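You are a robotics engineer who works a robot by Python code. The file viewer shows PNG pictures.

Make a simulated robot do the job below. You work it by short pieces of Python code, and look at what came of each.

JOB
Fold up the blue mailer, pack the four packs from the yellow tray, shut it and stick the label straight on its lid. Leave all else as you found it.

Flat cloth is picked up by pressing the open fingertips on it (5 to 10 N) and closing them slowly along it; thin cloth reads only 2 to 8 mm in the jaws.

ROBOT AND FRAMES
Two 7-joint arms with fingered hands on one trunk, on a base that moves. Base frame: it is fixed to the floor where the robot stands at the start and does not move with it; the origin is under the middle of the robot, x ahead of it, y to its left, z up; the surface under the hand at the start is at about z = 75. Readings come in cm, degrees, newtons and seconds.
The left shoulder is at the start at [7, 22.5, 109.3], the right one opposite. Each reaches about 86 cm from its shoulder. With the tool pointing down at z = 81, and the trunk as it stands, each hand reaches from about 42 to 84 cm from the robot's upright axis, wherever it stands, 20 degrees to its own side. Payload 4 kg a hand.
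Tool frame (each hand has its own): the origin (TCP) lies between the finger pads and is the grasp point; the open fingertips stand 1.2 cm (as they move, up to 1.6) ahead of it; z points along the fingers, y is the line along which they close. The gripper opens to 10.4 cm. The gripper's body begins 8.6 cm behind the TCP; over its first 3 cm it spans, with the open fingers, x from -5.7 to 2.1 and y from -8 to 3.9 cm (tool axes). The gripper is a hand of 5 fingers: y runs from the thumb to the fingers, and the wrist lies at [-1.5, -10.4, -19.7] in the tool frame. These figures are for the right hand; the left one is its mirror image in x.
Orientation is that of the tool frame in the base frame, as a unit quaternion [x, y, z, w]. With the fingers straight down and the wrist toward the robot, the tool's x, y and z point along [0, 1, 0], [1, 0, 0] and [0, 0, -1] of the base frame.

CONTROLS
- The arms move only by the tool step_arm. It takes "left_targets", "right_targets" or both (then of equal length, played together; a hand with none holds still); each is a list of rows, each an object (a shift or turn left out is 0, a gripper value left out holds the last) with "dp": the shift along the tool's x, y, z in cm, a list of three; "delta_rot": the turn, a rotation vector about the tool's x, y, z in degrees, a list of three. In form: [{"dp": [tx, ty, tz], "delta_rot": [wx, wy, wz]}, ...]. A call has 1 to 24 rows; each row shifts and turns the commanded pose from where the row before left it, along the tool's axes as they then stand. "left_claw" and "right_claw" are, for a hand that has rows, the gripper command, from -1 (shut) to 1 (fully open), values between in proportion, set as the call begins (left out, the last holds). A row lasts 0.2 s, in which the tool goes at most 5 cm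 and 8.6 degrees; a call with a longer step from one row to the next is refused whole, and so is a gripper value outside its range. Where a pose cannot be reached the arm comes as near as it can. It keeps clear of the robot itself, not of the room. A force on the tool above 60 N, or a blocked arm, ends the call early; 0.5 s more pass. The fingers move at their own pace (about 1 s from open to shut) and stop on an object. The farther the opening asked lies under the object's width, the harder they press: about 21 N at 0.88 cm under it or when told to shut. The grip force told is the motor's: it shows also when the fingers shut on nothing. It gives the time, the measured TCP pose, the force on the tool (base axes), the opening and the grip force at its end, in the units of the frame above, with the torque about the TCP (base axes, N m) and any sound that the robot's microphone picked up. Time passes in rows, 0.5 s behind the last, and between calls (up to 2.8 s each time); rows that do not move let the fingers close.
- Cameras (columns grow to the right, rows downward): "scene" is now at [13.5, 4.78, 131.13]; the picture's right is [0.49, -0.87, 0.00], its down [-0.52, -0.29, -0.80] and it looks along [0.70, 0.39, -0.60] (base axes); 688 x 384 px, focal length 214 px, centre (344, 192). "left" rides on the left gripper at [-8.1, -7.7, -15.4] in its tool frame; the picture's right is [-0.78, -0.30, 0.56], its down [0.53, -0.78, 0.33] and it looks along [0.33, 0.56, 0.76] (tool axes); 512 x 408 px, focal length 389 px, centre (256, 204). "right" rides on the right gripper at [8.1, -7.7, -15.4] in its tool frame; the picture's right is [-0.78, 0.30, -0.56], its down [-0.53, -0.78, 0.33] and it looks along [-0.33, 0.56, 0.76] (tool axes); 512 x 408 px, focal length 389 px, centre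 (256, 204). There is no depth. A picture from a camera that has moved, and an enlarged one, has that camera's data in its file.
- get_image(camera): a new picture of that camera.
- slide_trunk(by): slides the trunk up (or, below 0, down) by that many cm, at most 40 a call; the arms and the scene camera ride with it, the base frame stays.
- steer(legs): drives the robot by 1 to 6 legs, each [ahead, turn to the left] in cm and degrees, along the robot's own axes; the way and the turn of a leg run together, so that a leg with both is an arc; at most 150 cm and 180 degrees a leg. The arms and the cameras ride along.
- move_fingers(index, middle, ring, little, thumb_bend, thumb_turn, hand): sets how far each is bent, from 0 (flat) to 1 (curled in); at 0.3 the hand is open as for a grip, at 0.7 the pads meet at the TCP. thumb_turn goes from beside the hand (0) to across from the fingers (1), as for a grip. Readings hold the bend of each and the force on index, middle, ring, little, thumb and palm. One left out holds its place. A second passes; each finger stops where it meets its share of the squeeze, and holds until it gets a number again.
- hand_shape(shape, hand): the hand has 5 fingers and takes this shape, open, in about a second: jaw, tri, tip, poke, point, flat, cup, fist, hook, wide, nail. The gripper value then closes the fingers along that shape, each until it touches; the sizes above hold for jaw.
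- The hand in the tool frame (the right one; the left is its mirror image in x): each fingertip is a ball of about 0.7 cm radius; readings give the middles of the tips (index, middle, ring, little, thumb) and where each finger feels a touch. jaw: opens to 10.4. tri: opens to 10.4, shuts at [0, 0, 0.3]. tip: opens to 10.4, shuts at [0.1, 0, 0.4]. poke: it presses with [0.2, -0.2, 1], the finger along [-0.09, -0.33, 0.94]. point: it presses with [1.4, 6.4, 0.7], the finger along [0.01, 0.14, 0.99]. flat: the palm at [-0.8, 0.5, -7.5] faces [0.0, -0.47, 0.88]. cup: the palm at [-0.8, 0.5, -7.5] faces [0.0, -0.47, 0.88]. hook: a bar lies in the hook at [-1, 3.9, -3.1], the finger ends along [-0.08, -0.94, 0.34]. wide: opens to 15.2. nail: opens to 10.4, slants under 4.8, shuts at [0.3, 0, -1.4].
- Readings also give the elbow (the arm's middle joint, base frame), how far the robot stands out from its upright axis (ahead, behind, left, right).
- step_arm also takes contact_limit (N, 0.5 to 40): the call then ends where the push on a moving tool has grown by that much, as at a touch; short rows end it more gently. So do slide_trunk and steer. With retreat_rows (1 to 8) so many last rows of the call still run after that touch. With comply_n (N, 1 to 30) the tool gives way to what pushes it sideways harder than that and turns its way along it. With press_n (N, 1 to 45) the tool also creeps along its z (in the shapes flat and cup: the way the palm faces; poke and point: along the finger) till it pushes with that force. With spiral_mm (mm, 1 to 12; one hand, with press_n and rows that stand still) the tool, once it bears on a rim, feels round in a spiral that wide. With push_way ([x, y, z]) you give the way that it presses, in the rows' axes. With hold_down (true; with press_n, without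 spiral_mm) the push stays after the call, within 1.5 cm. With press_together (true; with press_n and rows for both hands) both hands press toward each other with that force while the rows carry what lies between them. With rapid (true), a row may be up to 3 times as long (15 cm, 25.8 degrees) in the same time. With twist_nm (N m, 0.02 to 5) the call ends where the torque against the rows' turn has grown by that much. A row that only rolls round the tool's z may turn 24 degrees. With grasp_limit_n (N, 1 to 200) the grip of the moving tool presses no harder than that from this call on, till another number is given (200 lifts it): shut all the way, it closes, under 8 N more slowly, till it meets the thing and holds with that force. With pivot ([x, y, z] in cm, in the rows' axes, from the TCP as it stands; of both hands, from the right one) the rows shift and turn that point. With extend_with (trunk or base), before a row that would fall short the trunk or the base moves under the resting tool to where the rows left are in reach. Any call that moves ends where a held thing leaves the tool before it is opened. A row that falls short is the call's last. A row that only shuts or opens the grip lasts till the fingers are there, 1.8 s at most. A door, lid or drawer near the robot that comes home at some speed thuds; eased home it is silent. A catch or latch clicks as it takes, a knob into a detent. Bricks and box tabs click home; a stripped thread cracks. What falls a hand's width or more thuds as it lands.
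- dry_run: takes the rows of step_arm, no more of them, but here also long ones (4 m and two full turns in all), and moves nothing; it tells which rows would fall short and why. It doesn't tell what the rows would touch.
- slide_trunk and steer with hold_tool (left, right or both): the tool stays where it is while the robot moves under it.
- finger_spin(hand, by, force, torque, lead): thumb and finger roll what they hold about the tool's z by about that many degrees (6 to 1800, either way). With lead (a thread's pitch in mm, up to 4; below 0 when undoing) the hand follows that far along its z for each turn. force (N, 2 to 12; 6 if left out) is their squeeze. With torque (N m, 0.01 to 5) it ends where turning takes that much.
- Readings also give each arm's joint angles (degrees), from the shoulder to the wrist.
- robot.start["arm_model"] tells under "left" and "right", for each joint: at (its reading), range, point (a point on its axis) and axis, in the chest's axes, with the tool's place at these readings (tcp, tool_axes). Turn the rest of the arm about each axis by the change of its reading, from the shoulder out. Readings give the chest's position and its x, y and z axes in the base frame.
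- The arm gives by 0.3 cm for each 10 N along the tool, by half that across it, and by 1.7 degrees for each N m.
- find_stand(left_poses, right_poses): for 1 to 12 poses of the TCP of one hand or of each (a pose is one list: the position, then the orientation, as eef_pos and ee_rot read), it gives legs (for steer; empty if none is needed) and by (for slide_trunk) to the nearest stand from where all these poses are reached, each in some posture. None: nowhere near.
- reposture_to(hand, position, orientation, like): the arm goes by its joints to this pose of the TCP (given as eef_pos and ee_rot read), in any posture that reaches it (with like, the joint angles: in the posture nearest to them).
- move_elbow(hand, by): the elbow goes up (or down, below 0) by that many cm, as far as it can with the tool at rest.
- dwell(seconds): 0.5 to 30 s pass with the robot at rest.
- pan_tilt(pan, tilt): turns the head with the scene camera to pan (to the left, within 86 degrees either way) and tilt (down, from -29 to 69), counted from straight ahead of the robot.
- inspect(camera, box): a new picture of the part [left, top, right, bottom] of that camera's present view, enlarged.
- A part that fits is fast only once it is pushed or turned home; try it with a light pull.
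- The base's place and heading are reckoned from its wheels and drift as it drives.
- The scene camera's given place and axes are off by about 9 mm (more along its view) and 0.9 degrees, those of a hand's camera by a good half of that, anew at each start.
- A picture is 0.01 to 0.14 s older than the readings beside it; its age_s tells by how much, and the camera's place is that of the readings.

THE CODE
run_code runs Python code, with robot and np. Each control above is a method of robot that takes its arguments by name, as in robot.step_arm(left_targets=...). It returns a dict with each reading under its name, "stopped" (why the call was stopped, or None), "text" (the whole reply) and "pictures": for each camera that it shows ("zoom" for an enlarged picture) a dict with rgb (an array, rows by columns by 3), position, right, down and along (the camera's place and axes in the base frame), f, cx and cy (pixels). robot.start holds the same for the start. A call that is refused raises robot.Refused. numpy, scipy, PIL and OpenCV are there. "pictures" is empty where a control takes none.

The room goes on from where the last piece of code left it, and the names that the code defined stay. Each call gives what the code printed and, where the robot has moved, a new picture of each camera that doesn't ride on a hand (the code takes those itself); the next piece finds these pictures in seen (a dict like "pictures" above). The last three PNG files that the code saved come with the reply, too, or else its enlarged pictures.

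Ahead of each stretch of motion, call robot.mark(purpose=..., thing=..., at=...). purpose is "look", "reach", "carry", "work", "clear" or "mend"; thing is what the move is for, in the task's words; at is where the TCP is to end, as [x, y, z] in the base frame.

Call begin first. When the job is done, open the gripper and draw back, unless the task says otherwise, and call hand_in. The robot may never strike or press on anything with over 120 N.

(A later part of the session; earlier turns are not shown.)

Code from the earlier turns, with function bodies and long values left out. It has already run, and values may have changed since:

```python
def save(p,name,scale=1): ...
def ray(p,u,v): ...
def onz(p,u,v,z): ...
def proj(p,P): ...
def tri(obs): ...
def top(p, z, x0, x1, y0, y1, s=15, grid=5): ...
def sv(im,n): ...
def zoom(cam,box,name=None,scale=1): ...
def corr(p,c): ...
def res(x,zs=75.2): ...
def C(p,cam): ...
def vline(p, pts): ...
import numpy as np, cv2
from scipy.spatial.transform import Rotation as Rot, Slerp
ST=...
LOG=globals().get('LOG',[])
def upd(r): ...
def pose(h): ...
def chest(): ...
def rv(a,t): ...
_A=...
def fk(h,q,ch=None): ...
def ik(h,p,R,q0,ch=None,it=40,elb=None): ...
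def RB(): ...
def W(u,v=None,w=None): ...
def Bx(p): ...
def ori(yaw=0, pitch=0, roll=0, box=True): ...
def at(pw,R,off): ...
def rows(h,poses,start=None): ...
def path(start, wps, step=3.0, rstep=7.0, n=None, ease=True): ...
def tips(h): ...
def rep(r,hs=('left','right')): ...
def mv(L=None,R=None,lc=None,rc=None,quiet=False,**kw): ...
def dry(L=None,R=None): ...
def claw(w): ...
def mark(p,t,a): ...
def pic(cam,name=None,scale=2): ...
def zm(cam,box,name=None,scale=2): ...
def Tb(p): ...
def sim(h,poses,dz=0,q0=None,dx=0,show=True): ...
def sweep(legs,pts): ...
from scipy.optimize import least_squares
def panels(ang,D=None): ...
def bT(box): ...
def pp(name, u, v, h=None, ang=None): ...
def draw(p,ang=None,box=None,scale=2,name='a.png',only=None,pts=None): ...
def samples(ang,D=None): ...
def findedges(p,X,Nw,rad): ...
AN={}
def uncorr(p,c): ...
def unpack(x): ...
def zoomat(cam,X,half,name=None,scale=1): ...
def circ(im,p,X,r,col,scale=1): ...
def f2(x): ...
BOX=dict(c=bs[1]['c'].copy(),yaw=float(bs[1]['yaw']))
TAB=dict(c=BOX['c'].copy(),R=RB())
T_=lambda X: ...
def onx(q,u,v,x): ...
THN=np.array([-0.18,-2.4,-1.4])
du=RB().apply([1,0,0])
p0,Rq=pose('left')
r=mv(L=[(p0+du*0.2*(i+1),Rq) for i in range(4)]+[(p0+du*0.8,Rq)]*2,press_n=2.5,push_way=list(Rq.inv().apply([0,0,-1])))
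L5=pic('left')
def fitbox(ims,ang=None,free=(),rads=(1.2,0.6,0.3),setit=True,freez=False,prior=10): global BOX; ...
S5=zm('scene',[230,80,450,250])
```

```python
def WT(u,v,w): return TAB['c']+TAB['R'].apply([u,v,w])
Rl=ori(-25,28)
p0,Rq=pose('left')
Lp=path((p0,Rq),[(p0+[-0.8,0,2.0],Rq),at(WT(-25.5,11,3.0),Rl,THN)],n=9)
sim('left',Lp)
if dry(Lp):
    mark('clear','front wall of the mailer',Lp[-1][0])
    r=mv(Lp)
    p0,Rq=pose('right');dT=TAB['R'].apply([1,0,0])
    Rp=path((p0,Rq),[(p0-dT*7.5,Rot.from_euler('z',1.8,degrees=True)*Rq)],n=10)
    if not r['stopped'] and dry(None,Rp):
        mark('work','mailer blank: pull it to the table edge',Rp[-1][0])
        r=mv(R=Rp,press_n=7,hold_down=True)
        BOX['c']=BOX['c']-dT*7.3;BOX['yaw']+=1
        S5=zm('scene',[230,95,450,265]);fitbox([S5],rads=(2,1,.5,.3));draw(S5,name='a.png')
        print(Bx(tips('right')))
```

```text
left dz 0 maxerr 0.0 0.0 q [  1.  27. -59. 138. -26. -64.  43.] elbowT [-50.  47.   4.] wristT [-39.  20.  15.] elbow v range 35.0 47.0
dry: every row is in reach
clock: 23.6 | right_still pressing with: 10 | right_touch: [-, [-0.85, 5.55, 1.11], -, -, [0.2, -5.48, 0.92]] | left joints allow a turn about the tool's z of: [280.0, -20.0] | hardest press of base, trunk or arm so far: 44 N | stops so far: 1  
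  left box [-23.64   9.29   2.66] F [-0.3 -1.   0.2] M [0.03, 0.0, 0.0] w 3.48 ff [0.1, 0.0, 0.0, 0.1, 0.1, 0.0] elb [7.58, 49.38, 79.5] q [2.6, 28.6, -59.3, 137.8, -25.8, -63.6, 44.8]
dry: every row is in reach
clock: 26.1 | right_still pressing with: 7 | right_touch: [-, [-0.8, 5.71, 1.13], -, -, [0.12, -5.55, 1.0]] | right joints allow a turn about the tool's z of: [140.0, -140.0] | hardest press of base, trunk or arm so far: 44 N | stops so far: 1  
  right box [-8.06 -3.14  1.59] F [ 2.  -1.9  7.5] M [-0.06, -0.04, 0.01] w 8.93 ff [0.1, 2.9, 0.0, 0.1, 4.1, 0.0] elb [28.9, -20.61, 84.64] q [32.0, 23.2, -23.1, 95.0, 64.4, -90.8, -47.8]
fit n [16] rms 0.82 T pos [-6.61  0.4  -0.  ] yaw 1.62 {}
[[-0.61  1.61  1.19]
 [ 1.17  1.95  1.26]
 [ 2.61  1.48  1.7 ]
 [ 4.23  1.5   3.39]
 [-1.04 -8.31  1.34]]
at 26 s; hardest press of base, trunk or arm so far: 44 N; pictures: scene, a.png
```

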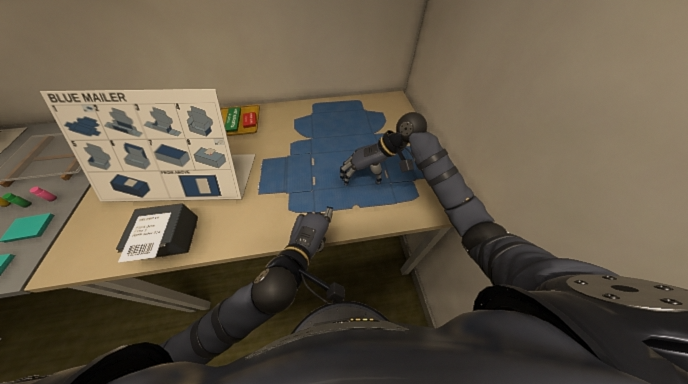

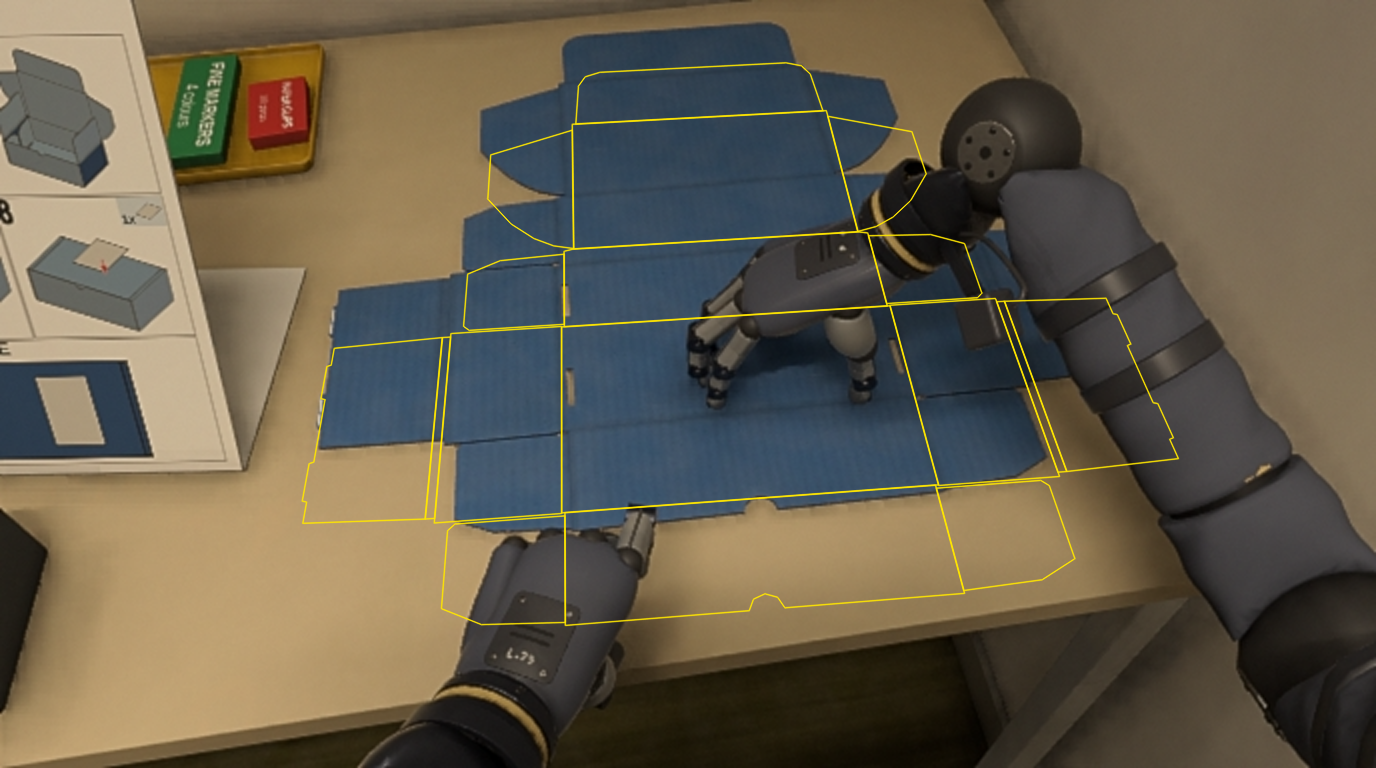

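```python
BOX['c']=WT(0.67,0,0);BOX['yaw']=3.8
fitbox([S5])
IXN=np.array([-0.22,2.6,-1.35])   # left index tip, nail shape, opening 3.6
MIDR=np.array([-1.1,5.25,0.45])   # right middle tip, jaw, opening 9
def TO_(yaw,pitch=0,roll=0): return TAB['R']*ori(yaw,pitch,roll,False)
for yl,yr in((0,0),(-10,-10),(-10,10)):
    Rl=TO_(yl,-8);Rr=TO_(yr,-5)
    Lp=path(pose('left'),[at(W(-3,19,6),TO_(yl-3,5),IXN),at(W(8.9,23,3.5),Rl,IXN),at(W(9.4,23,1.3),Rl,IXN)],n=20)
    p0,Rq=pose('right')
    Rp=path((p0,Rq),[(p0+[1,0,2.5],Rq),at(W(16,-14,4),TO_(yr+8,-5),MIDR),at(W(17.3,-16.3,1.5),Rr,MIDR)],n=20)
    o1=sim('left',Lp);o2=sim('right',Rp)
    sim('left',path(Lp[-1],[(Lp[-1][0]-dT*22,Rl)]),q0=o1[-1][0]);sim('right',path(Rp[-1],[(Rp[-1][0]-dT*22,Rr)]),q0=o2[-1][0])
print(Tb(ST['right_elbow']))
```

```text
fit n [142] rms 0.72 T pos [ 0.46 -0.02 -0.  ] yaw 3.72 {}
left dz 0 maxerr 0.0 0.0 q [ 47.  12. -34.  73.  19. -82.  28.] elbowT [-26.  38.  13.] wristT [ 0. 24. 21.] elbow v range 38.0 47.0
right dz 0 maxerr 0.0 0.0 q [ 50.  16. -20.  62.  22. -76.   9.] elbowT [-27. -21.  15.] wristT [  3. -17.  23.] elbow v range -25.0 -21.0
left dz 0 maxerr 0.0 0.0 q [  20.   25.  -36.  124.   14. -102.   44.] elbowT [-39.  45.   6.] wristT [-22.  24.  21.] elbow v range 39.0 45.0
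right dz 0 maxerr 0.0 0.0 q [ 15.  29. -11. 120.  24. -95.  22.] elbowT [-43. -28.   7.] wristT [-19. -17.  23.] elbow v range -28.0 -21.0
left dz 0 maxerr 0.0 0.0 q [ 49.  17. -39.  72.  30. -78.  21.] elbowT [-26.  41.  15.] wristT [ 1. 26. 21.] elbow v range 41.0 48.0
right dz 0 maxerr 0.0 0.0 q [ 50.  13. -20.  62.  14. -78.  20.] elbowT [-26. -20.  15.] wristT [  3. -15.  23.] elbow v range -25.0 -20.0
left dz 0 maxerr 0.0 0.0 q [ 24.  32. -39. 124.  24. -95.  41.] elbowT [-38.  49.   9.] wristT [-21.  26.  21.] elbow v range 41.0 49.0
right dz 0 maxerr 0.0 0.0 q [ 16.  26. -13. 120.  16. -99.  30.] elbowT [-42. -26.   6.] wristT [-19. -15.  23.] elbow v range -26.0 -20.0
left dz 0 maxerr 0.0 0.0 q [ 49.  17. -39.  72.  30. -78.  21.] elbowT [-26.  41.  15.] wristT [ 1. 26. 21.] elbow v range 41.0 48.0
right dz 0 maxerr 0.0 0.0 q [ 51.  18. -20.  60.  30. -74.  -4.] elbowT [-27. -22.  16.] wristT [  4. -20.  23.] elbow v range -25.0 -22.0
left dz 0 maxerr 0.0 0.0 q [ 24.  32. -39. 124.  24. -95.  41.] elbowT [-38.  49.   9.] wristT [-21.  26.  21.] elbow v range 41.0 49.0
right dz 0 maxerr 0.0 0.0 q [ 14.  33.  -9. 118.  33. -91.  13.] elbowT [-44. -30.   8.] wristT [-18. -20.  23.] elbow v range -30.0 -23.0
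[-34.71 -24.59   9.75]
at 26 s; hardest press of base, trunk or arm so far: 44 N; pictures: none, as the robot has not moved
```

```python
zD=zm('scene',[95,190,215,275],'a.png')
zE=zm('scene',[130,120,270,215],'b.png')
```

```text
at 26 s; hardest press of base, trunk or arm so far: 44 N; pictures: a.png, b.png
```

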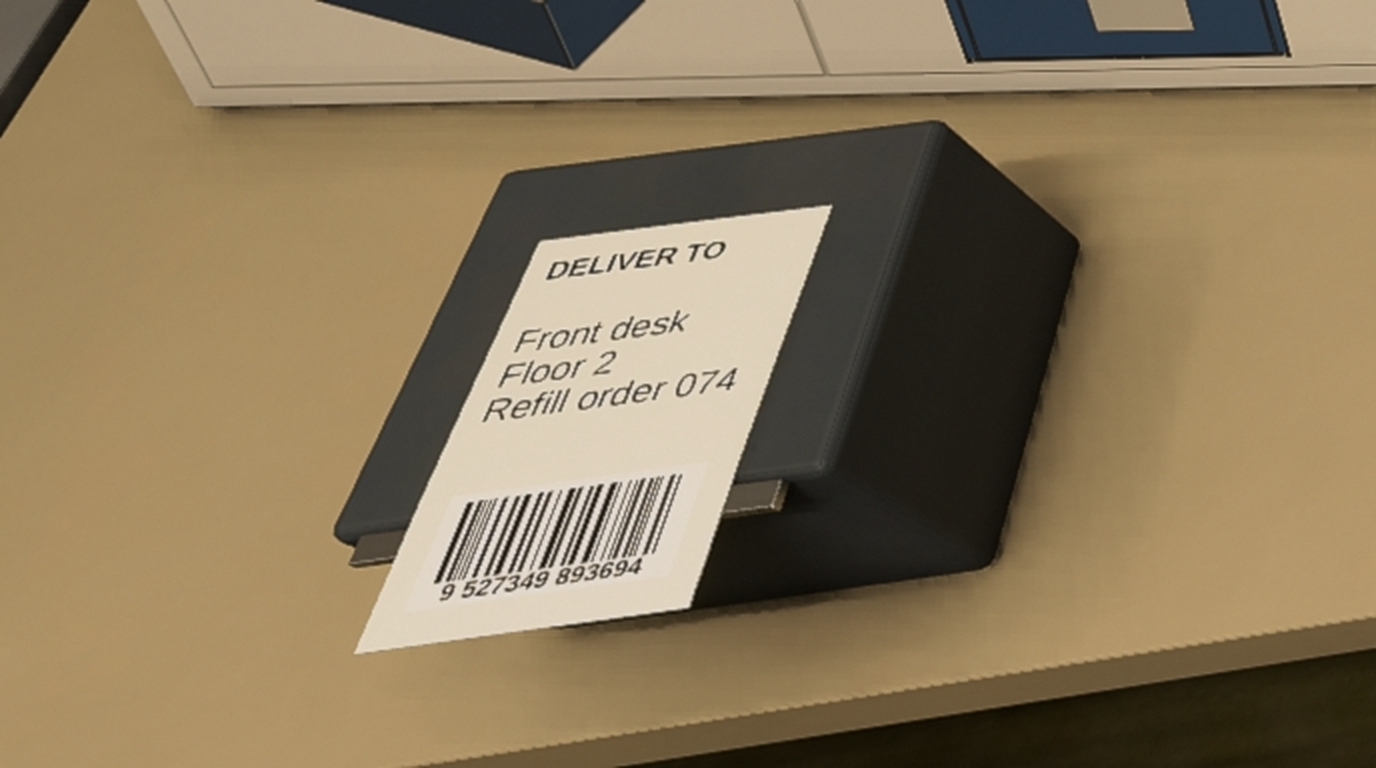

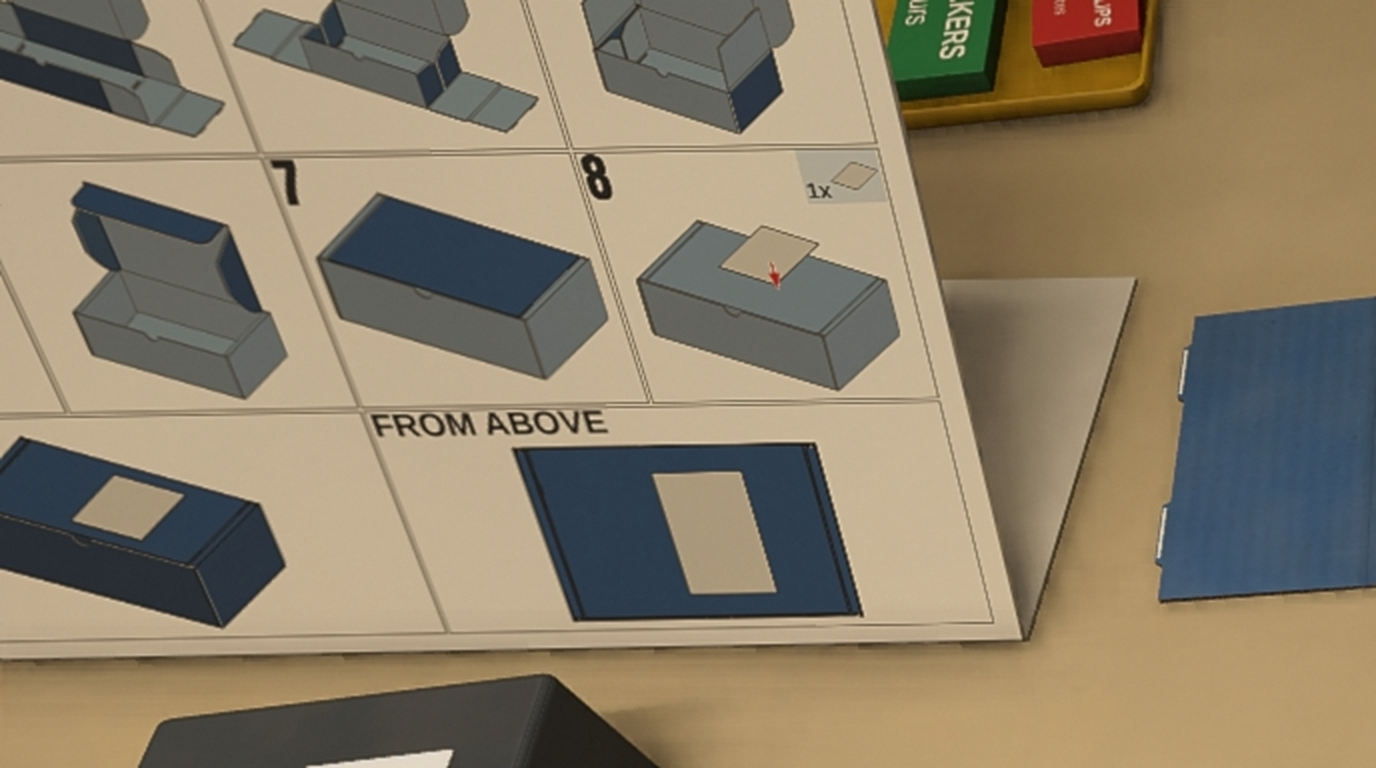

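```python
z0=TAB['c'][2]
b1=onz(zD,995/2,565/2,z0);b2=onz(zD,1080/2,243/2,z0);print(Tb(b1),Tb(b2))
for h in (7,8,9,10): print(h,Tb(onz(zD,830/2,472/2,z0+h)),Tb(onz(zD,942/2,122/2,z0+h)),Tb(onz(zD,335/2,530/2,z0+h)),[Tb(onz(zD,u/2,v/2,z0+h))[:2] for u,v in((354,654),(691,608),(832,205),(539,240))])
lib3=r'''
def dbox(X,lo,hi): return np.linalg.norm(np.maximum(np.maximum(np.array(lo)-X,X-np.array(hi)),0),axis=-1)
def armclear(o,h):
    best={}
    for q,e,er,pts in o:
        S,E,Wr=Tb(pts[1]),Tb(pts[3]),Tb(pts[5]);t=np.linspace(0,1,9)[:,None]
        X=np.vstack([S+(E-S)*t,E+(Wr-E)*t]);rad=np.r_[np.full(9,5.8),np.linspace(5.8,4.5,9)]
        k=np.linspace(0,1,13)[:,None];edge=np.array([-7.2,34.4,0])+k*np.array([19,0,25]);
        dc=np.min(np.linalg.norm(np.stack([X[:,None,0]-edge[None,:,0],np.minimum(X[:,None,1]-edge[None,:,1],0),X[:,None,2]-edge[None,:,2]],-1),axis=-1),1)
        for n,d in(('wall',X[:,1]+34.4),('table',dbox(X,[-24.9,-34,-3],[45,90,0])),('stand',dbox(X,[-25,45.5,0],[-10.5,58,9])),('card',dc)):
            best[n]=min(best.get(n,99),float((d-rad).min()))
    print('   ',h,'clear',{k:round(v,1) for k,v in best.items()});return best
def chk(L=None,R=None,**k):
    out=[]
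    for h,Pp in(('left',L),('right',R)):
        if Pp: o=sim(h,Pp,**k);armclear(o,h);out.append(o)
    return out
'''
open('lib3.py','w').write(lib3);exec(lib3)
for yl in (0,10,20):
    Rl=TO_(yl,-8)
    Lp=path(pose('left'),[at(W(-3,19,6),TO_(yl-3,5),IXN),at(W(8.9,23,3.5),Rl,IXN),at(W(9.4,23,1.3),Rl,IXN)],n=20)
    chk(Lp+path(Lp[-1],[(Lp[-1][0]-dT*22,Rl)]))
```

```text
[-22.19  46.11   0.  ] [-11.51  46.17   0.  ]
7 [-22.24  46.24   7.  ] [-11.36  46.34   7.  ] [-21.92  58.17   7.  ] [array([-25.39,  56.28]), array([-25.47,  48.55]), array([-13.81,  48.64]), array([-13.73,  56.37])]
8 [-22.78  45.47   8.  ] [-12.13  45.56   8.  ] [-22.47  57.15   8.  ] [array([-25.87,  55.3 ]), array([-25.94,  47.72]), array([-14.53,  47.82]), array([-14.45,  55.38])]
9 [-23.32  44.69   9.  ] [-12.9   44.78   9.  ] [-23.02  56.12   9.  ] [array([-26.34,  54.31]), array([-26.41,  46.9 ]), array([-15.25,  46.99]), array([-15.17,  54.39])]
10 [-23.86  43.91  10.  ] [-13.67  44.01  10.  ] [-23.56  55.09  10.  ] [array([-26.82,  53.32]), array([-26.89,  46.07]), array([-15.96,  46.16]), array([-15.89,  53.4 ])]
left dz 0 maxerr 0.0 0.0 q [  20.   25.  -36.  124.   14. -102.   44.] elbowT [-39.  45.   6.] wristT [-22.  24.  21.] elbow v range 38.0 47.0
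    left clear {'wall': 49.8, 'table': 5.8, 'stand': 1.0, 'card': 7.6}
left dz 0 maxerr 0.0 0.0 q [  18.   17.  -33.  123.    4. -108.   47.] elbowT [-40.  42.   5.] wristT [-22.  23.  21.] elbow v range 35.0 47.0
    left clear {'wall': 49.0, 'table': 5.0, 'stand': 3.7, 'card': 9.0}
left dz 0 maxerr 0.0 0.0 q [  14.    7.  -29.  122.  -10. -111.   45.] elbowT [-42.  36.   3.] wristT [-22.  21.  21.] elbow v range 33.0 47.0
    left clear {'wall': 46.5, 'table': 4.6, 'stand': 6.9, 'card': 10.5}
at 26 s; hardest press of base, trunk or arm so far: 44 N; pictures: none, as the robot has not moved
```

```python
lib3=lib3.replace("[-25,45.5,0],[-10.5,58,9]","[-25.5,46,0],[-11.3,58.2,7.2]");open('lib3.py','w').write(lib3);exec(lib3)
mark('clear','mailer blank',pose('right')[0]+[0,0,5])
r=upd(robot.slide_trunk(by=5));rep(r)
mark('reach','far edges of the mailer blank',W(11.6,-16,1.4))
r=upd(robot.move_elbow(hand='right',by=-2.5));rep(r,['right']);print(Tb(ST['right_elbow']))
Rl=TO_(14,-8);Rr=TO_(-5,-5)
Lp=path(pose('left'),[at(W(-3,19,7),TO_(5,5),IXN),at(W(8.9,23,3.5),Rl,IXN),at(W(9.4,23,1.4),Rl,IXN)],n=20)
Rp=path(pose('right'),[at(W(16,-14.5,4.5),TO_(5,-5),MIDR),at(W(17.3,-16.3,1.6),Rr,MIDR)],n=20)
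chk(Lp,Rp);chk(Lp+path(Lp[-1],[(Lp[-1][0]-dT*22,Rl)]),Rp+path(Rp[-1],[(Rp[-1][0]-dT*22,Rr)]));dry(Lp,Rp)
```

```text
clock: 27.1 | hardest press of base, trunk or arm so far: 44 N | stops so far: 1 | stopped: the held thing left the tool; the commanded pose is now the measured one | STOP: the held thing left the tool; the commanded pose is now the measured one
  left box [-23.29   9.25   4.59] F [-0.3 -0.2  0.5] M [0.03, 0.01, -0.04] w 3.48 ff [0.1, 0.0, 0.0, 0.1, 0.0, 0.1] elb [8.12, 49.34, 81.15] q [3.1, 28.5, -59.5, 138.4, -25.5, -64.4, 44.7]
  right box [-7.88 -3.1   2.99] F [ 0.5 -0.   0.1] M [-0.02, 0.02, 0.02] w 8.82 ff [0.0, 0.0, 0.0, 0.0, 0.0, 0.0] elb [29.04, -20.69, 86.02] q [32.1, 23.3, -23.2, 95.1, 64.4, -91.1, -47.5]
clock: 27.9 | hardest press of base, trunk or arm so far: 44 N | stops so far: 1  
  right box [-7.94 -3.2   3.11] F [-0.1 -0.2 -0.5] M [-0.02, 0.0, 0.01] w 8.82 ff [0.1, 0.0, 0.0, 0.1, 0.0, 0.0] elb [28.11, -16.13, 83.78] q [28.8, 14.2, -12.7, 94.9, 55.3, -99.8, -52.8]
[-35.06 -20.05   8.89]
left dz 0 maxerr 0.0 0.0 q [ 45.   6. -31.  70.   8. -85.  40.] elbowT [-27.  35.  14.] wristT [ 0. 22. 21.] elbow v range 35.0 47.0
    left clear {'wall': 49.5, 'table': 6.6, 'stand': 4.5, 'card': 9.7}
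right dz 0 maxerr 0.0 0.0 q [ 48.   8.  -8.  61.   8. -76.   7.] elbowT [-27. -17.  16.] wristT [  3. -16.  23.] elbow v range -20.0 -17.0
    right clear {'wall': 8.5, 'table': 7.1, 'stand': 57.5, 'card': 45.9}
left dz 0 maxerr 0.0 0.0 q [  17.   17.  -35.  121.    2. -106.   51.] elbowT [-41.  41.   6.] wristT [-22.  22.  21.] elbow v range 35.0 47.0
    left clear {'wall': 49.5, 'table': 6.4, 'stand': 4.5, 'card': 9.7}
right dz 0 maxerr 0.0 0.0 q [ 12.  14.  -3. 118.  10. -97.  12.] elbowT [-44. -20.   5.] wristT [-19. -16.  23.] elbow v range -20.0 -17.0
    right clear {'wall': 8.5, 'table': 6.9, 'stand': 57.5, 'card': 45.9}
dry: every row is in reach
at 28 s; hardest press of base, trunk or arm so far: 44 N; pictures: scene
```

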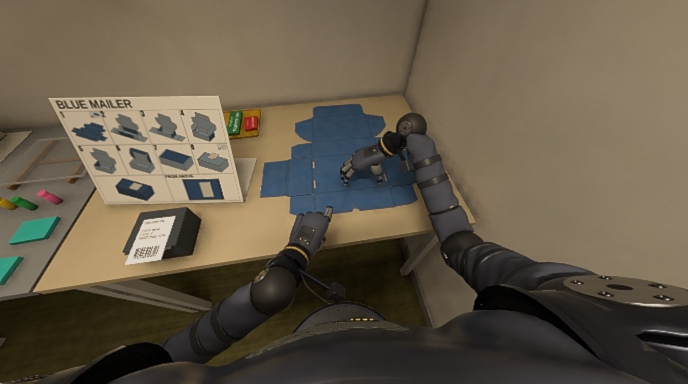

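```python
r=mv(Lp,Rp)
print(Tb(ST['left_elbow']),Tb(ST['right_elbow']))
print(Bx(tips('left')),Bx(tips('right')))
L6=pic('left');draw(L6,name='a.png',pts=tips('left'));R6=pic('right');draw(R6,name='b.png',pts=tips('right'))
```

```text
clock: 32.4 | left joints allow a turn about the tool's z of: [90.0, -60.0] | right joints allow a turn about the tool's z of: [70.0, -60.0] | hardest press of base, trunk or arm so far: 44 N | stops so far: 1  
  left box [ 6.71 22.59  0.55] F [0.  0.  0.2] M [0.02, -0.02, -0.01] w 3.48 ff [0.0, 0.0, 0.0, 0.0, 0.0, 0.0] elb [31.26, 41.51, 89.75] q [47.2, 9.6, -36.4, 69.9, 12.8, -84.4, 44.0]
  right box [ 12.2  -14.86   2.42] F [-0.5  0.5  0. ] M [0.0, -0.04, 0.03] w 8.82 ff [0.0, 0.0, 0.0, 0.0, 0.0, 0.0] elb [36.35, -13.84, 90.94] q [48.2, 11.4, -14.2, 60.8, 13.0, -75.1, 10.7]
[-26.3   37.01  14.86] [-26.64 -18.58  16.05]
[[ 9.32 23.1   1.59]
 [ 6.75 23.55  5.28]
 [ 6.09 25.04  6.16]
 [ 5.7  26.04  6.77]
 [ 4.39 21.83  2.45]] [[ 17.42 -14.58   1.52]
 [ 17.35 -16.15   1.69]
 [ 17.2  -17.81   2.02]
 [ 17.49 -19.44   3.67]
 [  6.95 -14.53   2.63]]
at 32 s; hardest press of base, trunk or arm so far: 44 N; pictures: scene, a.png, b.png
```

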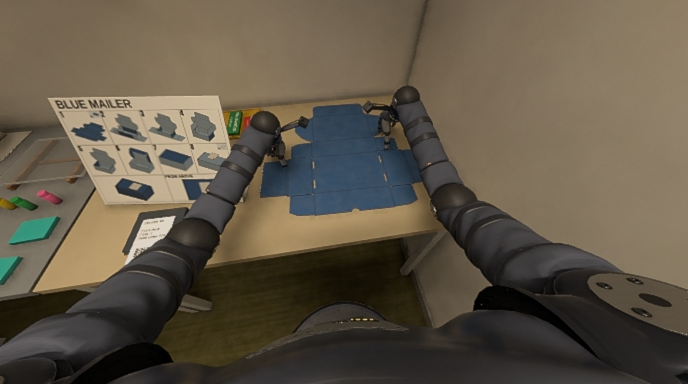

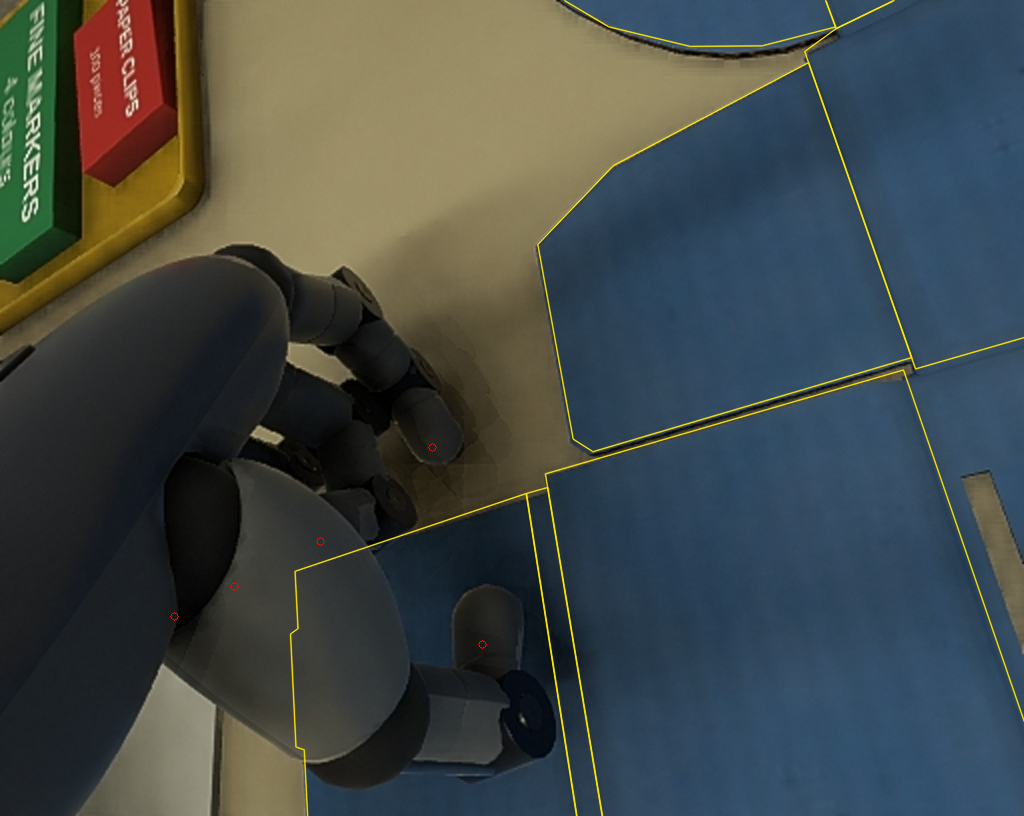

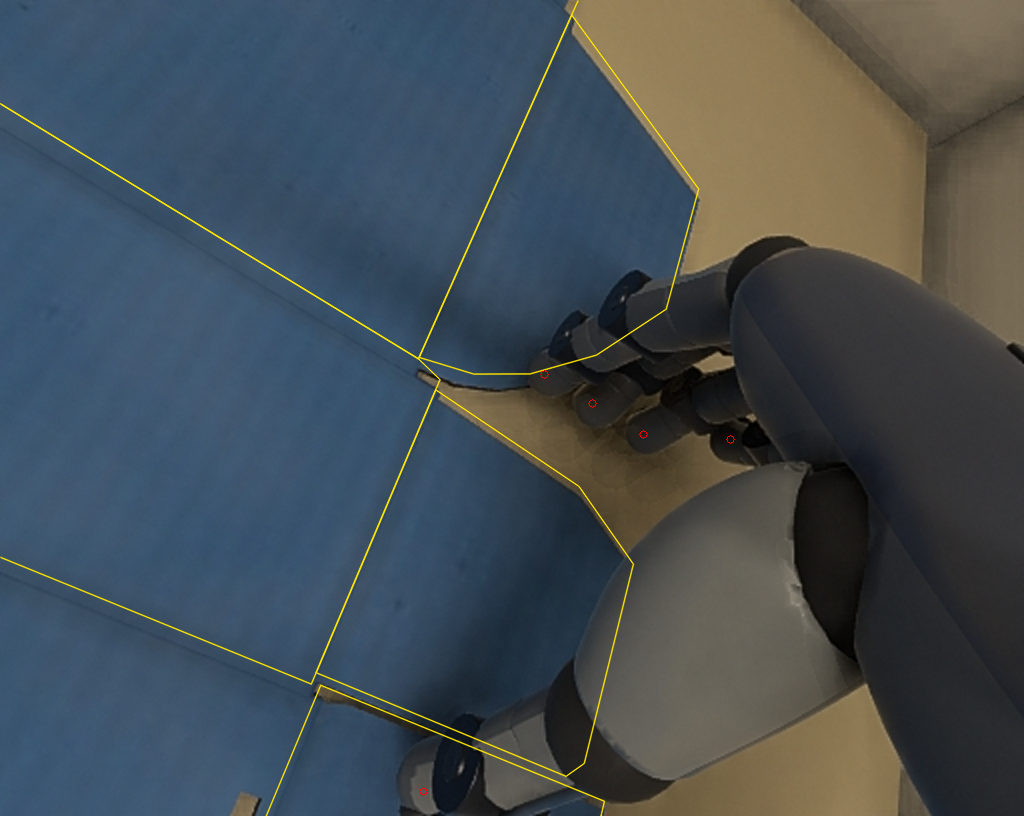

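```python
mark('work','mailer blank: pull it over the table edge',WT(-14.7,22,0))
pl,Rl=pose('left');pr,Rr=pose('right')
r=mv(path((pl,Rl),[(pl+RB().apply([-0.3,0,-0.6]),Rl)],n=5),path((pr,Rr),[(pr+RB().apply([-0.6,-0.6,-0.45]),Rr)],n=5),press_n=2)
print(Bx(tips('left'))[0],Bx(tips('right'))[:3])
if not r['stopped'] and ST['left_finger forces'][0]>0.5 and max(ST['right_finger forces'][:3])>0.5:
    pl,Rl=pose('left');pr,Rr=pose('right')
    dl=-12.1-Tb(tips('left')[0])[0];dr=-4.75-Tb(tips('right')[1])[0];print(dl,dr)
    Lp=path((pl,Rl),[(pl+dT*dl,Rl)],n=22);Rp=path((pr,Rr),[(pr+dT*dr,Rr)],n=22)
    r=mv(Lp,Rp,press_n=2)
    BOX['c']=WT(-20.7,0,0);BOX['yaw']=5.6
    S5=zm('scene',[230,110,450,280]);fitbox([S5]);draw(S5,name='a.png')
    print(Tb(ST['left_elbow']),Tb(ST['right_elbow']))
```

```text
clock: 33.9 | left_touch: [[-0.5, 2.99, -0.8], -, -, -, -] | right_touch: [-, [-0.96, 5.52, 1.05], -, -, -] | left joints allow a turn about the tool's z of: [90.0, -60.0] | right joints allow a turn about the tool's z of: [70.0, -60.0] | hardest press of base, trunk or arm so far: 44 N | stops so far: 1  
  left box [ 6.39 22.47 -0.26] F [1.1 0.  2.6] M [0.03, -0.09, -0.01] w 3.6 ff [2.8, 0.0, 0.0, 0.0, 0.0, 0.1] elb [30.34, 41.41, 89.53] q [46.1, 9.8, -36.6, 70.2, 12.3, -83.5, 44.4]
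  right box [ 11.65 -15.55   1.72] F [ 0.5 -0.1  2.3] M [0.02, -0.08, 0.05] w 8.85 ff [0.1, 2.0, 0.0, 0.0, 0.1, 0.0] elb [35.53, -14.27, 90.31] q [46.3, 12.2, -13.8, 62.8, 13.3, -74.8, 10.4]
[ 9.   22.99  0.78] [[ 16.88 -15.26   0.85]
 [ 16.8  -16.84   1.01]
 [ 16.65 -18.5    1.35]]
-22.302464788435113 -21.44641098649115
clock: 38.7 | left_touch: [[-0.44, 3.0, -0.76], -, -, -, -] | right_touch: [-, [-1.05, 5.3, 1.08], -, -, -] | left joints allow a turn about the tool's z of: [250.0, -20.0] | right joints allow a turn about the tool's z of: [70.0, -220.0] | hardest press of base, trunk or arm so far: 44 N | stops so far: 1  
  left box [-15.93  21.78  -0.24] F [1.3 0.3 2.3] M [0.02, -0.06, 0.02] w 3.6 ff [2.1, 0.0, 0.0, 0.0, 0.0, 0.1] elb [16.92, 46.51, 81.69] q [18.1, 21.2, -38.8, 121.9, 4.5, -105.4, 56.4]
  right box [ -9.81 -16.15   1.95] F [ 0.5 -0.2  2.3] M [0.01, -0.11, -0.01] w 8.92 ff [0.1, 3.0, 0.1, 0.1, 0.0, 0.1] elb [19.27, -20.69, 81.17] q [11.5, 21.2, -6.8, 118.0, 15.0, -94.3, 18.6]
fit n [86] rms 0.80 T pos [-20.26  -0.3   -0.  ] yaw 5.74 {}
[-40.08  43.38   6.8 ] [-44.3  -23.73   6.28]
at 39 s; hardest press of base, trunk or arm so far: 44 N; pictures: scene, a.png
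```

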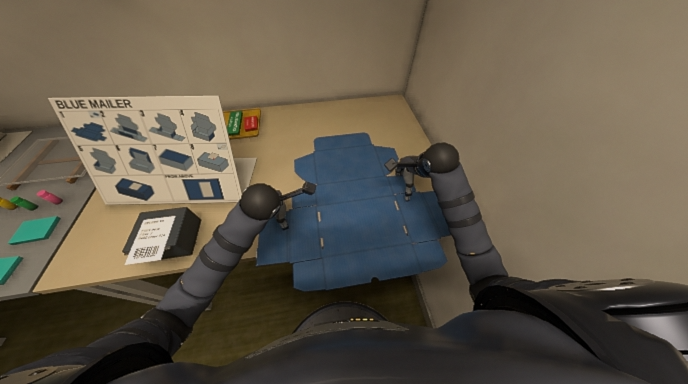

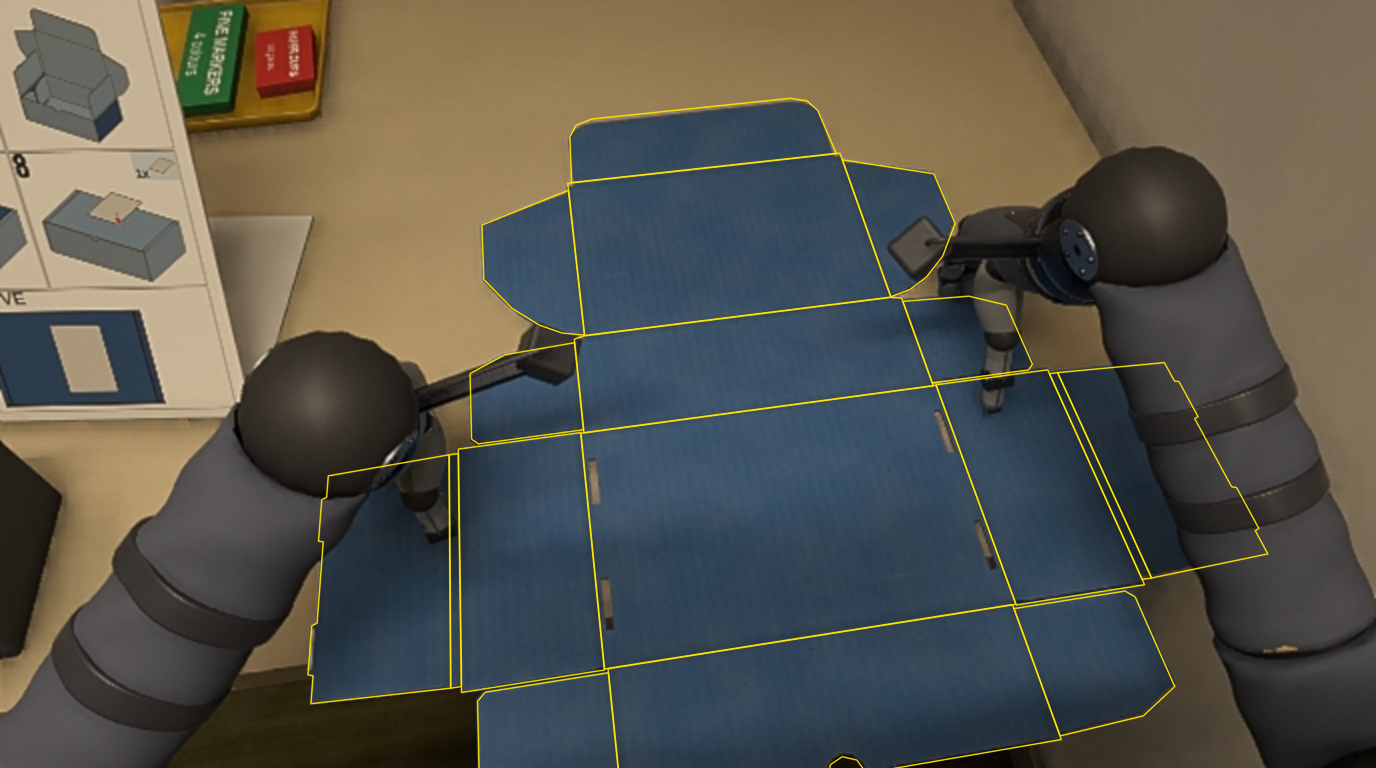

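```python
def rec(r,h): return np.array(r[h+'_eef_pos']),Rot.from_quat(r[h+'_ee_rot']),np.array(r[h+'_joint angles']),(np.array(r['chest position']),np.array(r['chest axes']).T)
seq=[robot.start]+LOG;DATA=[]
for a,b in zip(seq[:-1],seq[1:]):
    for h in('left','right'):
        p0,Ra,q0,c0=rec(a,h);p1,Rb,q1,c1=rec(b,h)
        if np.linalg.norm(c0[0]-c1[0])<0.5 and np.linalg.norm(p1-p0)>4:
            DATA.append((h,q0,q1,c0,max(1,b['clock']-a['clock']-0.5)))
def ikstep(h,p,R,q,ch,par,dt):
    m=_A[h];lo,hi=m['rng'].T;mid=(lo+hi)/2;half=(hi-lo)/2;Rm=R.as_matrix();q=q.copy()
    for k in range(4):
        t,Rt,pts,axs=fk(h,q,ch);e=np.r_[p-t,20*Rot.from_matrix(Rm@Rt.T).as_rotvec()]
        J=np.vstack([np.cross(axs,t-pts).T,20*axs.T]);Ji=J.T@np.linalg.inv(J@J.T+0.3*np.eye(6));dq=Ji@e
        if k==0:
            z=(mid-q)/half;d=np.minimum(q-lo,hi-q)
            g=par[0]*z+par[1]*z**3+par[2]*np.where(d<15,(15-d)/15,0)*np.sign(z)+par[3]*np.radians(m['at']-q)+par[4]*np.eye(7)[1]
            dq=dq+(np.eye(7)-Ji@J)@g*dt
        dq*=min(1,0.3/(np.abs(dq).max()+1e-9));q=np.clip(q+np.degrees(dq),lo,hi)
    return q
def pred(d,par):
    h,q0,q1,ch,T=d;a=fk(h,q0,ch);b=fk(h,q1,ch);n=12;q=q0.astype(float)
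    for p,R in path((a[0],Rot.from_matrix(a[1])),[(b[0],Rot.from_matrix(b[1]))],n=n,ease=False): q=ikstep(h,p,R,q,ch,par,T/n)
    return fk(h,q,ch)[2][3]-b[2][3]
print('none',[round(float(pred(d,np.zeros(5))[1]),1) for d in DATA],[d[0][0] for d in DATA])
for idx in([0],[1],[2],[3],[4],[0,2],[2,4],[0,1,2,3,4]):
    def g(x):
        par=np.zeros(5);par[idx]=x;return np.concatenate([pred(d,par) for d in DATA])
    s=least_squares(g,np.zeros(len(idx)),max_nfev=8);print(idx,s.x.round(3).tolist(),s.fun.reshape(-1,3)[:,1].round(1))
```

```text
none [3.6, -0.4, 1.6, -0.4, 0.1, -0.8, 2.2, 0.6, -0.1] ['r', 'l', 'r', 'l', 'r', 'l', 'r', 'l', 'r']
[0] [0.09] [ 2.8  0.1  0.5 -0.5 -0.7 -0.9  0.8  0.6 -1.7]
[1] [0.141] [ 2.7  0.   0.5 -0.4 -0.7 -0.6  1.   1.3 -1.5]
[2] [1.935] [ 2.5  1.   1.3 -0.4  0.1 -0.8  2.2  0.9 -0.1]
[3] [-0.011] [ 3.6 -0.4  1.4 -0.3 -0.1 -0.6  2.1  0.9 -0.4]
[4] [0.031] [ 3.2  0.1  1.1 -0.1 -0.2 -0.4  1.6  1.2 -1.3]
[0, 2] [0.074, 1.367] [ 2.1  0.9  0.5 -0.5 -0.5 -0.8  1.1  0.8 -1.4]
[2, 4] [1.484, 0.018] [ 2.5  1.   1.1 -0.2 -0.1 -0.5  1.9  1.2 -0.8]
[0, 1, 2, 3, 4] [-1.61, 3.998, -7.375, 0.71, 0.216] [ 0.3  0.4  0.2 -0.9  0.7 -0.2  0.1  0.6 -0.3]
at 39 s; hardest press of base, trunk or arm so far: 44 N; pictures: none, as the robot has not moved
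```

```python
pl,Rl=pose('left');pr,Rr=pose('right')
RLf=ori(-25,28)
Lp=path((pl,Rl),[(pl+[0.5,0,2.5],Rl),at(W(-5.8,11,4.0),RLf,THN)],n=16)
Rp=path((pr,Rr),[(pr+[0.5,0,2.5],Rr),(W(13.5,-4,4.5),ori(82,1))],n=16)
chk(Lp,Rp);dry(Lp,Rp)
Rp2=path((pr,Rr),[(pr+[0.5,0,2.5],Rr),(W(13.5,-4,4.5),ori(70,1))],n=16);chk(None,Rp2)
```

```text
left dz 0 maxerr 0.0 0.0 q [  6.  29. -66. 137. -31. -68.  51.] elbowT [-47.  47.   7.] wristT [-40.  19.  16.] elbow v range 43.0 48.0
    left clear {'wall': 48.7, 'table': 9.2, 'stand': 6.7, 'card': 22.3}
right dz 0 maxerr 0.0 0.0 q [ 34.  22. -20.  93.  66. -95. -52.] elbowT [-34. -24.  12.] wristT [ -7. -15.  24.] elbow v range -27.0 -24.0
    right clear {'wall': 1.2, 'table': 8.6, 'stand': 59.1, 'card': 47.1}
dry: every row is in reach
right dz 0 maxerr 0.0 0.0 q [ 30.  23. -18.  98.  60. -91. -41.] elbowT [-35. -24.  10.] wristT [ -9. -15.  24.] elbow v range -27.0 -24.0
    right clear {'wall': 1.7, 'table': 8.5, 'stand': 58.7, 'card': 47.3}
at 39 s; hardest press of base, trunk or arm so far: 44 N; pictures: scene
```

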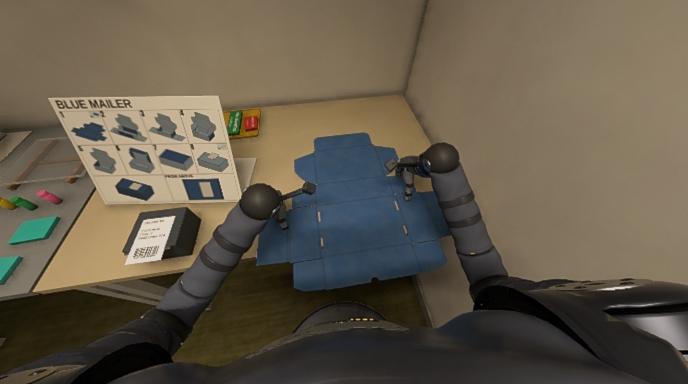

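```python
mark('reach','bottom and front wall of the mailer',W(0.5,-4,1.3))
r=upd(robot.move_elbow(hand='right',by=-3));rep(r,['right']);print(Tb(ST['right_elbow']))
pr,Rr=pose('right')
Rp=path((pr,Rr),[(pr+[0.5,0.3,2.5],Rr),(W(14,-9,4.8),ori(25,0)),(W(13.5,-4,4.5),ori(80,1))],n=18)
Lp=path((pl,Rl),[(pl+[0.5,0,2.5],Rl),at(W(-5.8,11,4.0),RLf,THN)],n=18)
o=sim('right',Rp);c=armclear(o,'right')
if c['wall']>4.5 and dry(Lp,Rp):
    r=mv(Lp,Rp,rc=1);print(Tb(ST['right_elbow']))
```

```text
clock: 39.9 | left_touch: [[-0.43, 2.99, -0.75], -, -, -, -] | right_touch: [-, [-1.18, 5.15, 1.09], -, -, -] | hardest press of base, trunk or arm so far: 44 N | stops so far: 1  
  right box [ 10.3  -15.57   1.98] F [-0.9 -1.   1.1] M [-0.02, -0.02, -0.05] w 8.81 ff [0.0, 1.1, 0.0, 0.1, 0.1, 0.0] elb [18.94, -14.85, 79.58] q [10.9, 9.8, 1.0, 117.9, 7.4, -96.7, 6.8]
[-44.06 -17.88   4.69]
right dz 0 maxerr 0.0 0.0 q [  31.   16.  -12.   93.   58. -101.  -54.] elbowT [-34. -21.  10.] wristT [ -7. -15.  24.] elbow v range -21.0 -18.0
    right clear {'wall': 7.7, 'table': 7.4, 'stand': 58.2, 'card': 47.1}
dry: every row is in reach
clock: 44.6 | left joints allow a turn about the tool's z of: [260.0, -20.0] | right joints allow a turn about the tool's z of: [120.0, -140.0] | hardest press of base, trunk or arm so far: 44 N | stops so far: 1  
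  left box [-3.26  9.99  3.9 ] F [-0.3 -0.4 -0.9] M [-0.04, 0.01, -0.01] w 3.49 ff [0.1, 0.1, 0.1, 0.0, 0.0, 0.0] elb [8.34, 49.1, 81.62] q [3.9, 28.3, -64.1, 137.3, -31.1, -67.0, 49.6]
  right box [13.66 -4.11  4.29] F [ 1.4 -0.4  0.7] M [0.02, -0.03, 0.0] w 9.89 ff [0.0, 0.1, 0.0, 0.0, 0.0, 0.0] elb [29.16, -17.92, 85.3] q [31.6, 17.6, -14.1, 93.2, 59.7, -98.9, -52.4]
[-34.19 -21.93  10.41]
at 45 s; hardest press of base, trunk or arm so far: 44 N; pictures: scene
```

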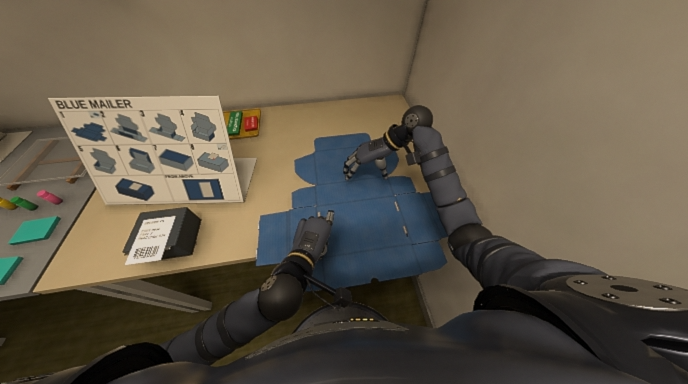

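```python
r=upd(robot.steer(legs=[[-13,0]]));rep(r);print(ST['robot x, y, heading'])
S6=zm('scene',[230,85,450,255]);b_old=dict(BOX)
fitbox([S6]);fitbox([pic('left')],setit=False);fitbox([pic('right')],setit=False);draw(S6,name='a.png')
L6=pic('left');draw(L6,name='b.png',pts=tips('left'))
print(Bx(tips('left')),Bx(tips('right')))
```

```text
clock: 46.2 | hardest press of base, trunk or arm so far: 44 N | stops so far: 1  
  left box [-15.67  10.25   3.8 ] F [-0.1 -0.6 -0.2] M [0.0, -0.02, 0.0] w 3.49 ff [0.0, 0.0, 0.0, 0.0, 0.0, 0.1] elb [-4.16, 48.12, 80.99] q [3.9, 28.3, -64.1, 137.3, -31.1, -67.0, 49.6]
  right box [ 1.18 -3.74  4.43] F [0.4 0.4 0.5] M [-0.01, -0.04, 0.02] w 9.89 ff [0.1, 0.1, 0.1, 0.1, 0.0, 0.0] elb [16.77, -18.69, 85.03] q [31.6, 17.6, -14.1, 93.3, 59.7, -98.9, -52.4]
[-10.86, 10.85, 5.1]
fit n [96] rms 0.70 T pos [-20.47  -0.18  -0.  ] yaw 5.53 {}
fit n [53] rms 0.45 T pos [-20.06  -0.33  -0.  ] yaw 5.50 {}
fit n [14] rms 0.09 T pos [-20.56  -0.05  -0.  ] yaw 5.31 {}
[[-14.13   9.29   6.12]
 [-17.43  11.95   7.8 ]
 [-17.39  13.7    8.38]
 [-17.36  14.86   8.81]
 [-18.35  11.25   3.91]] [[ 1.84  2.05  4.16]
 [ 3.54  1.82  4.05]
 [ 5.12  1.52  4.47]
 [ 6.6   0.92  6.4 ]
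 [ 0.41 -9.77  4.23]]
at 46 s; hardest press of base, trunk or arm so far: 44 N; pictures: scene, a.png, b.png
```

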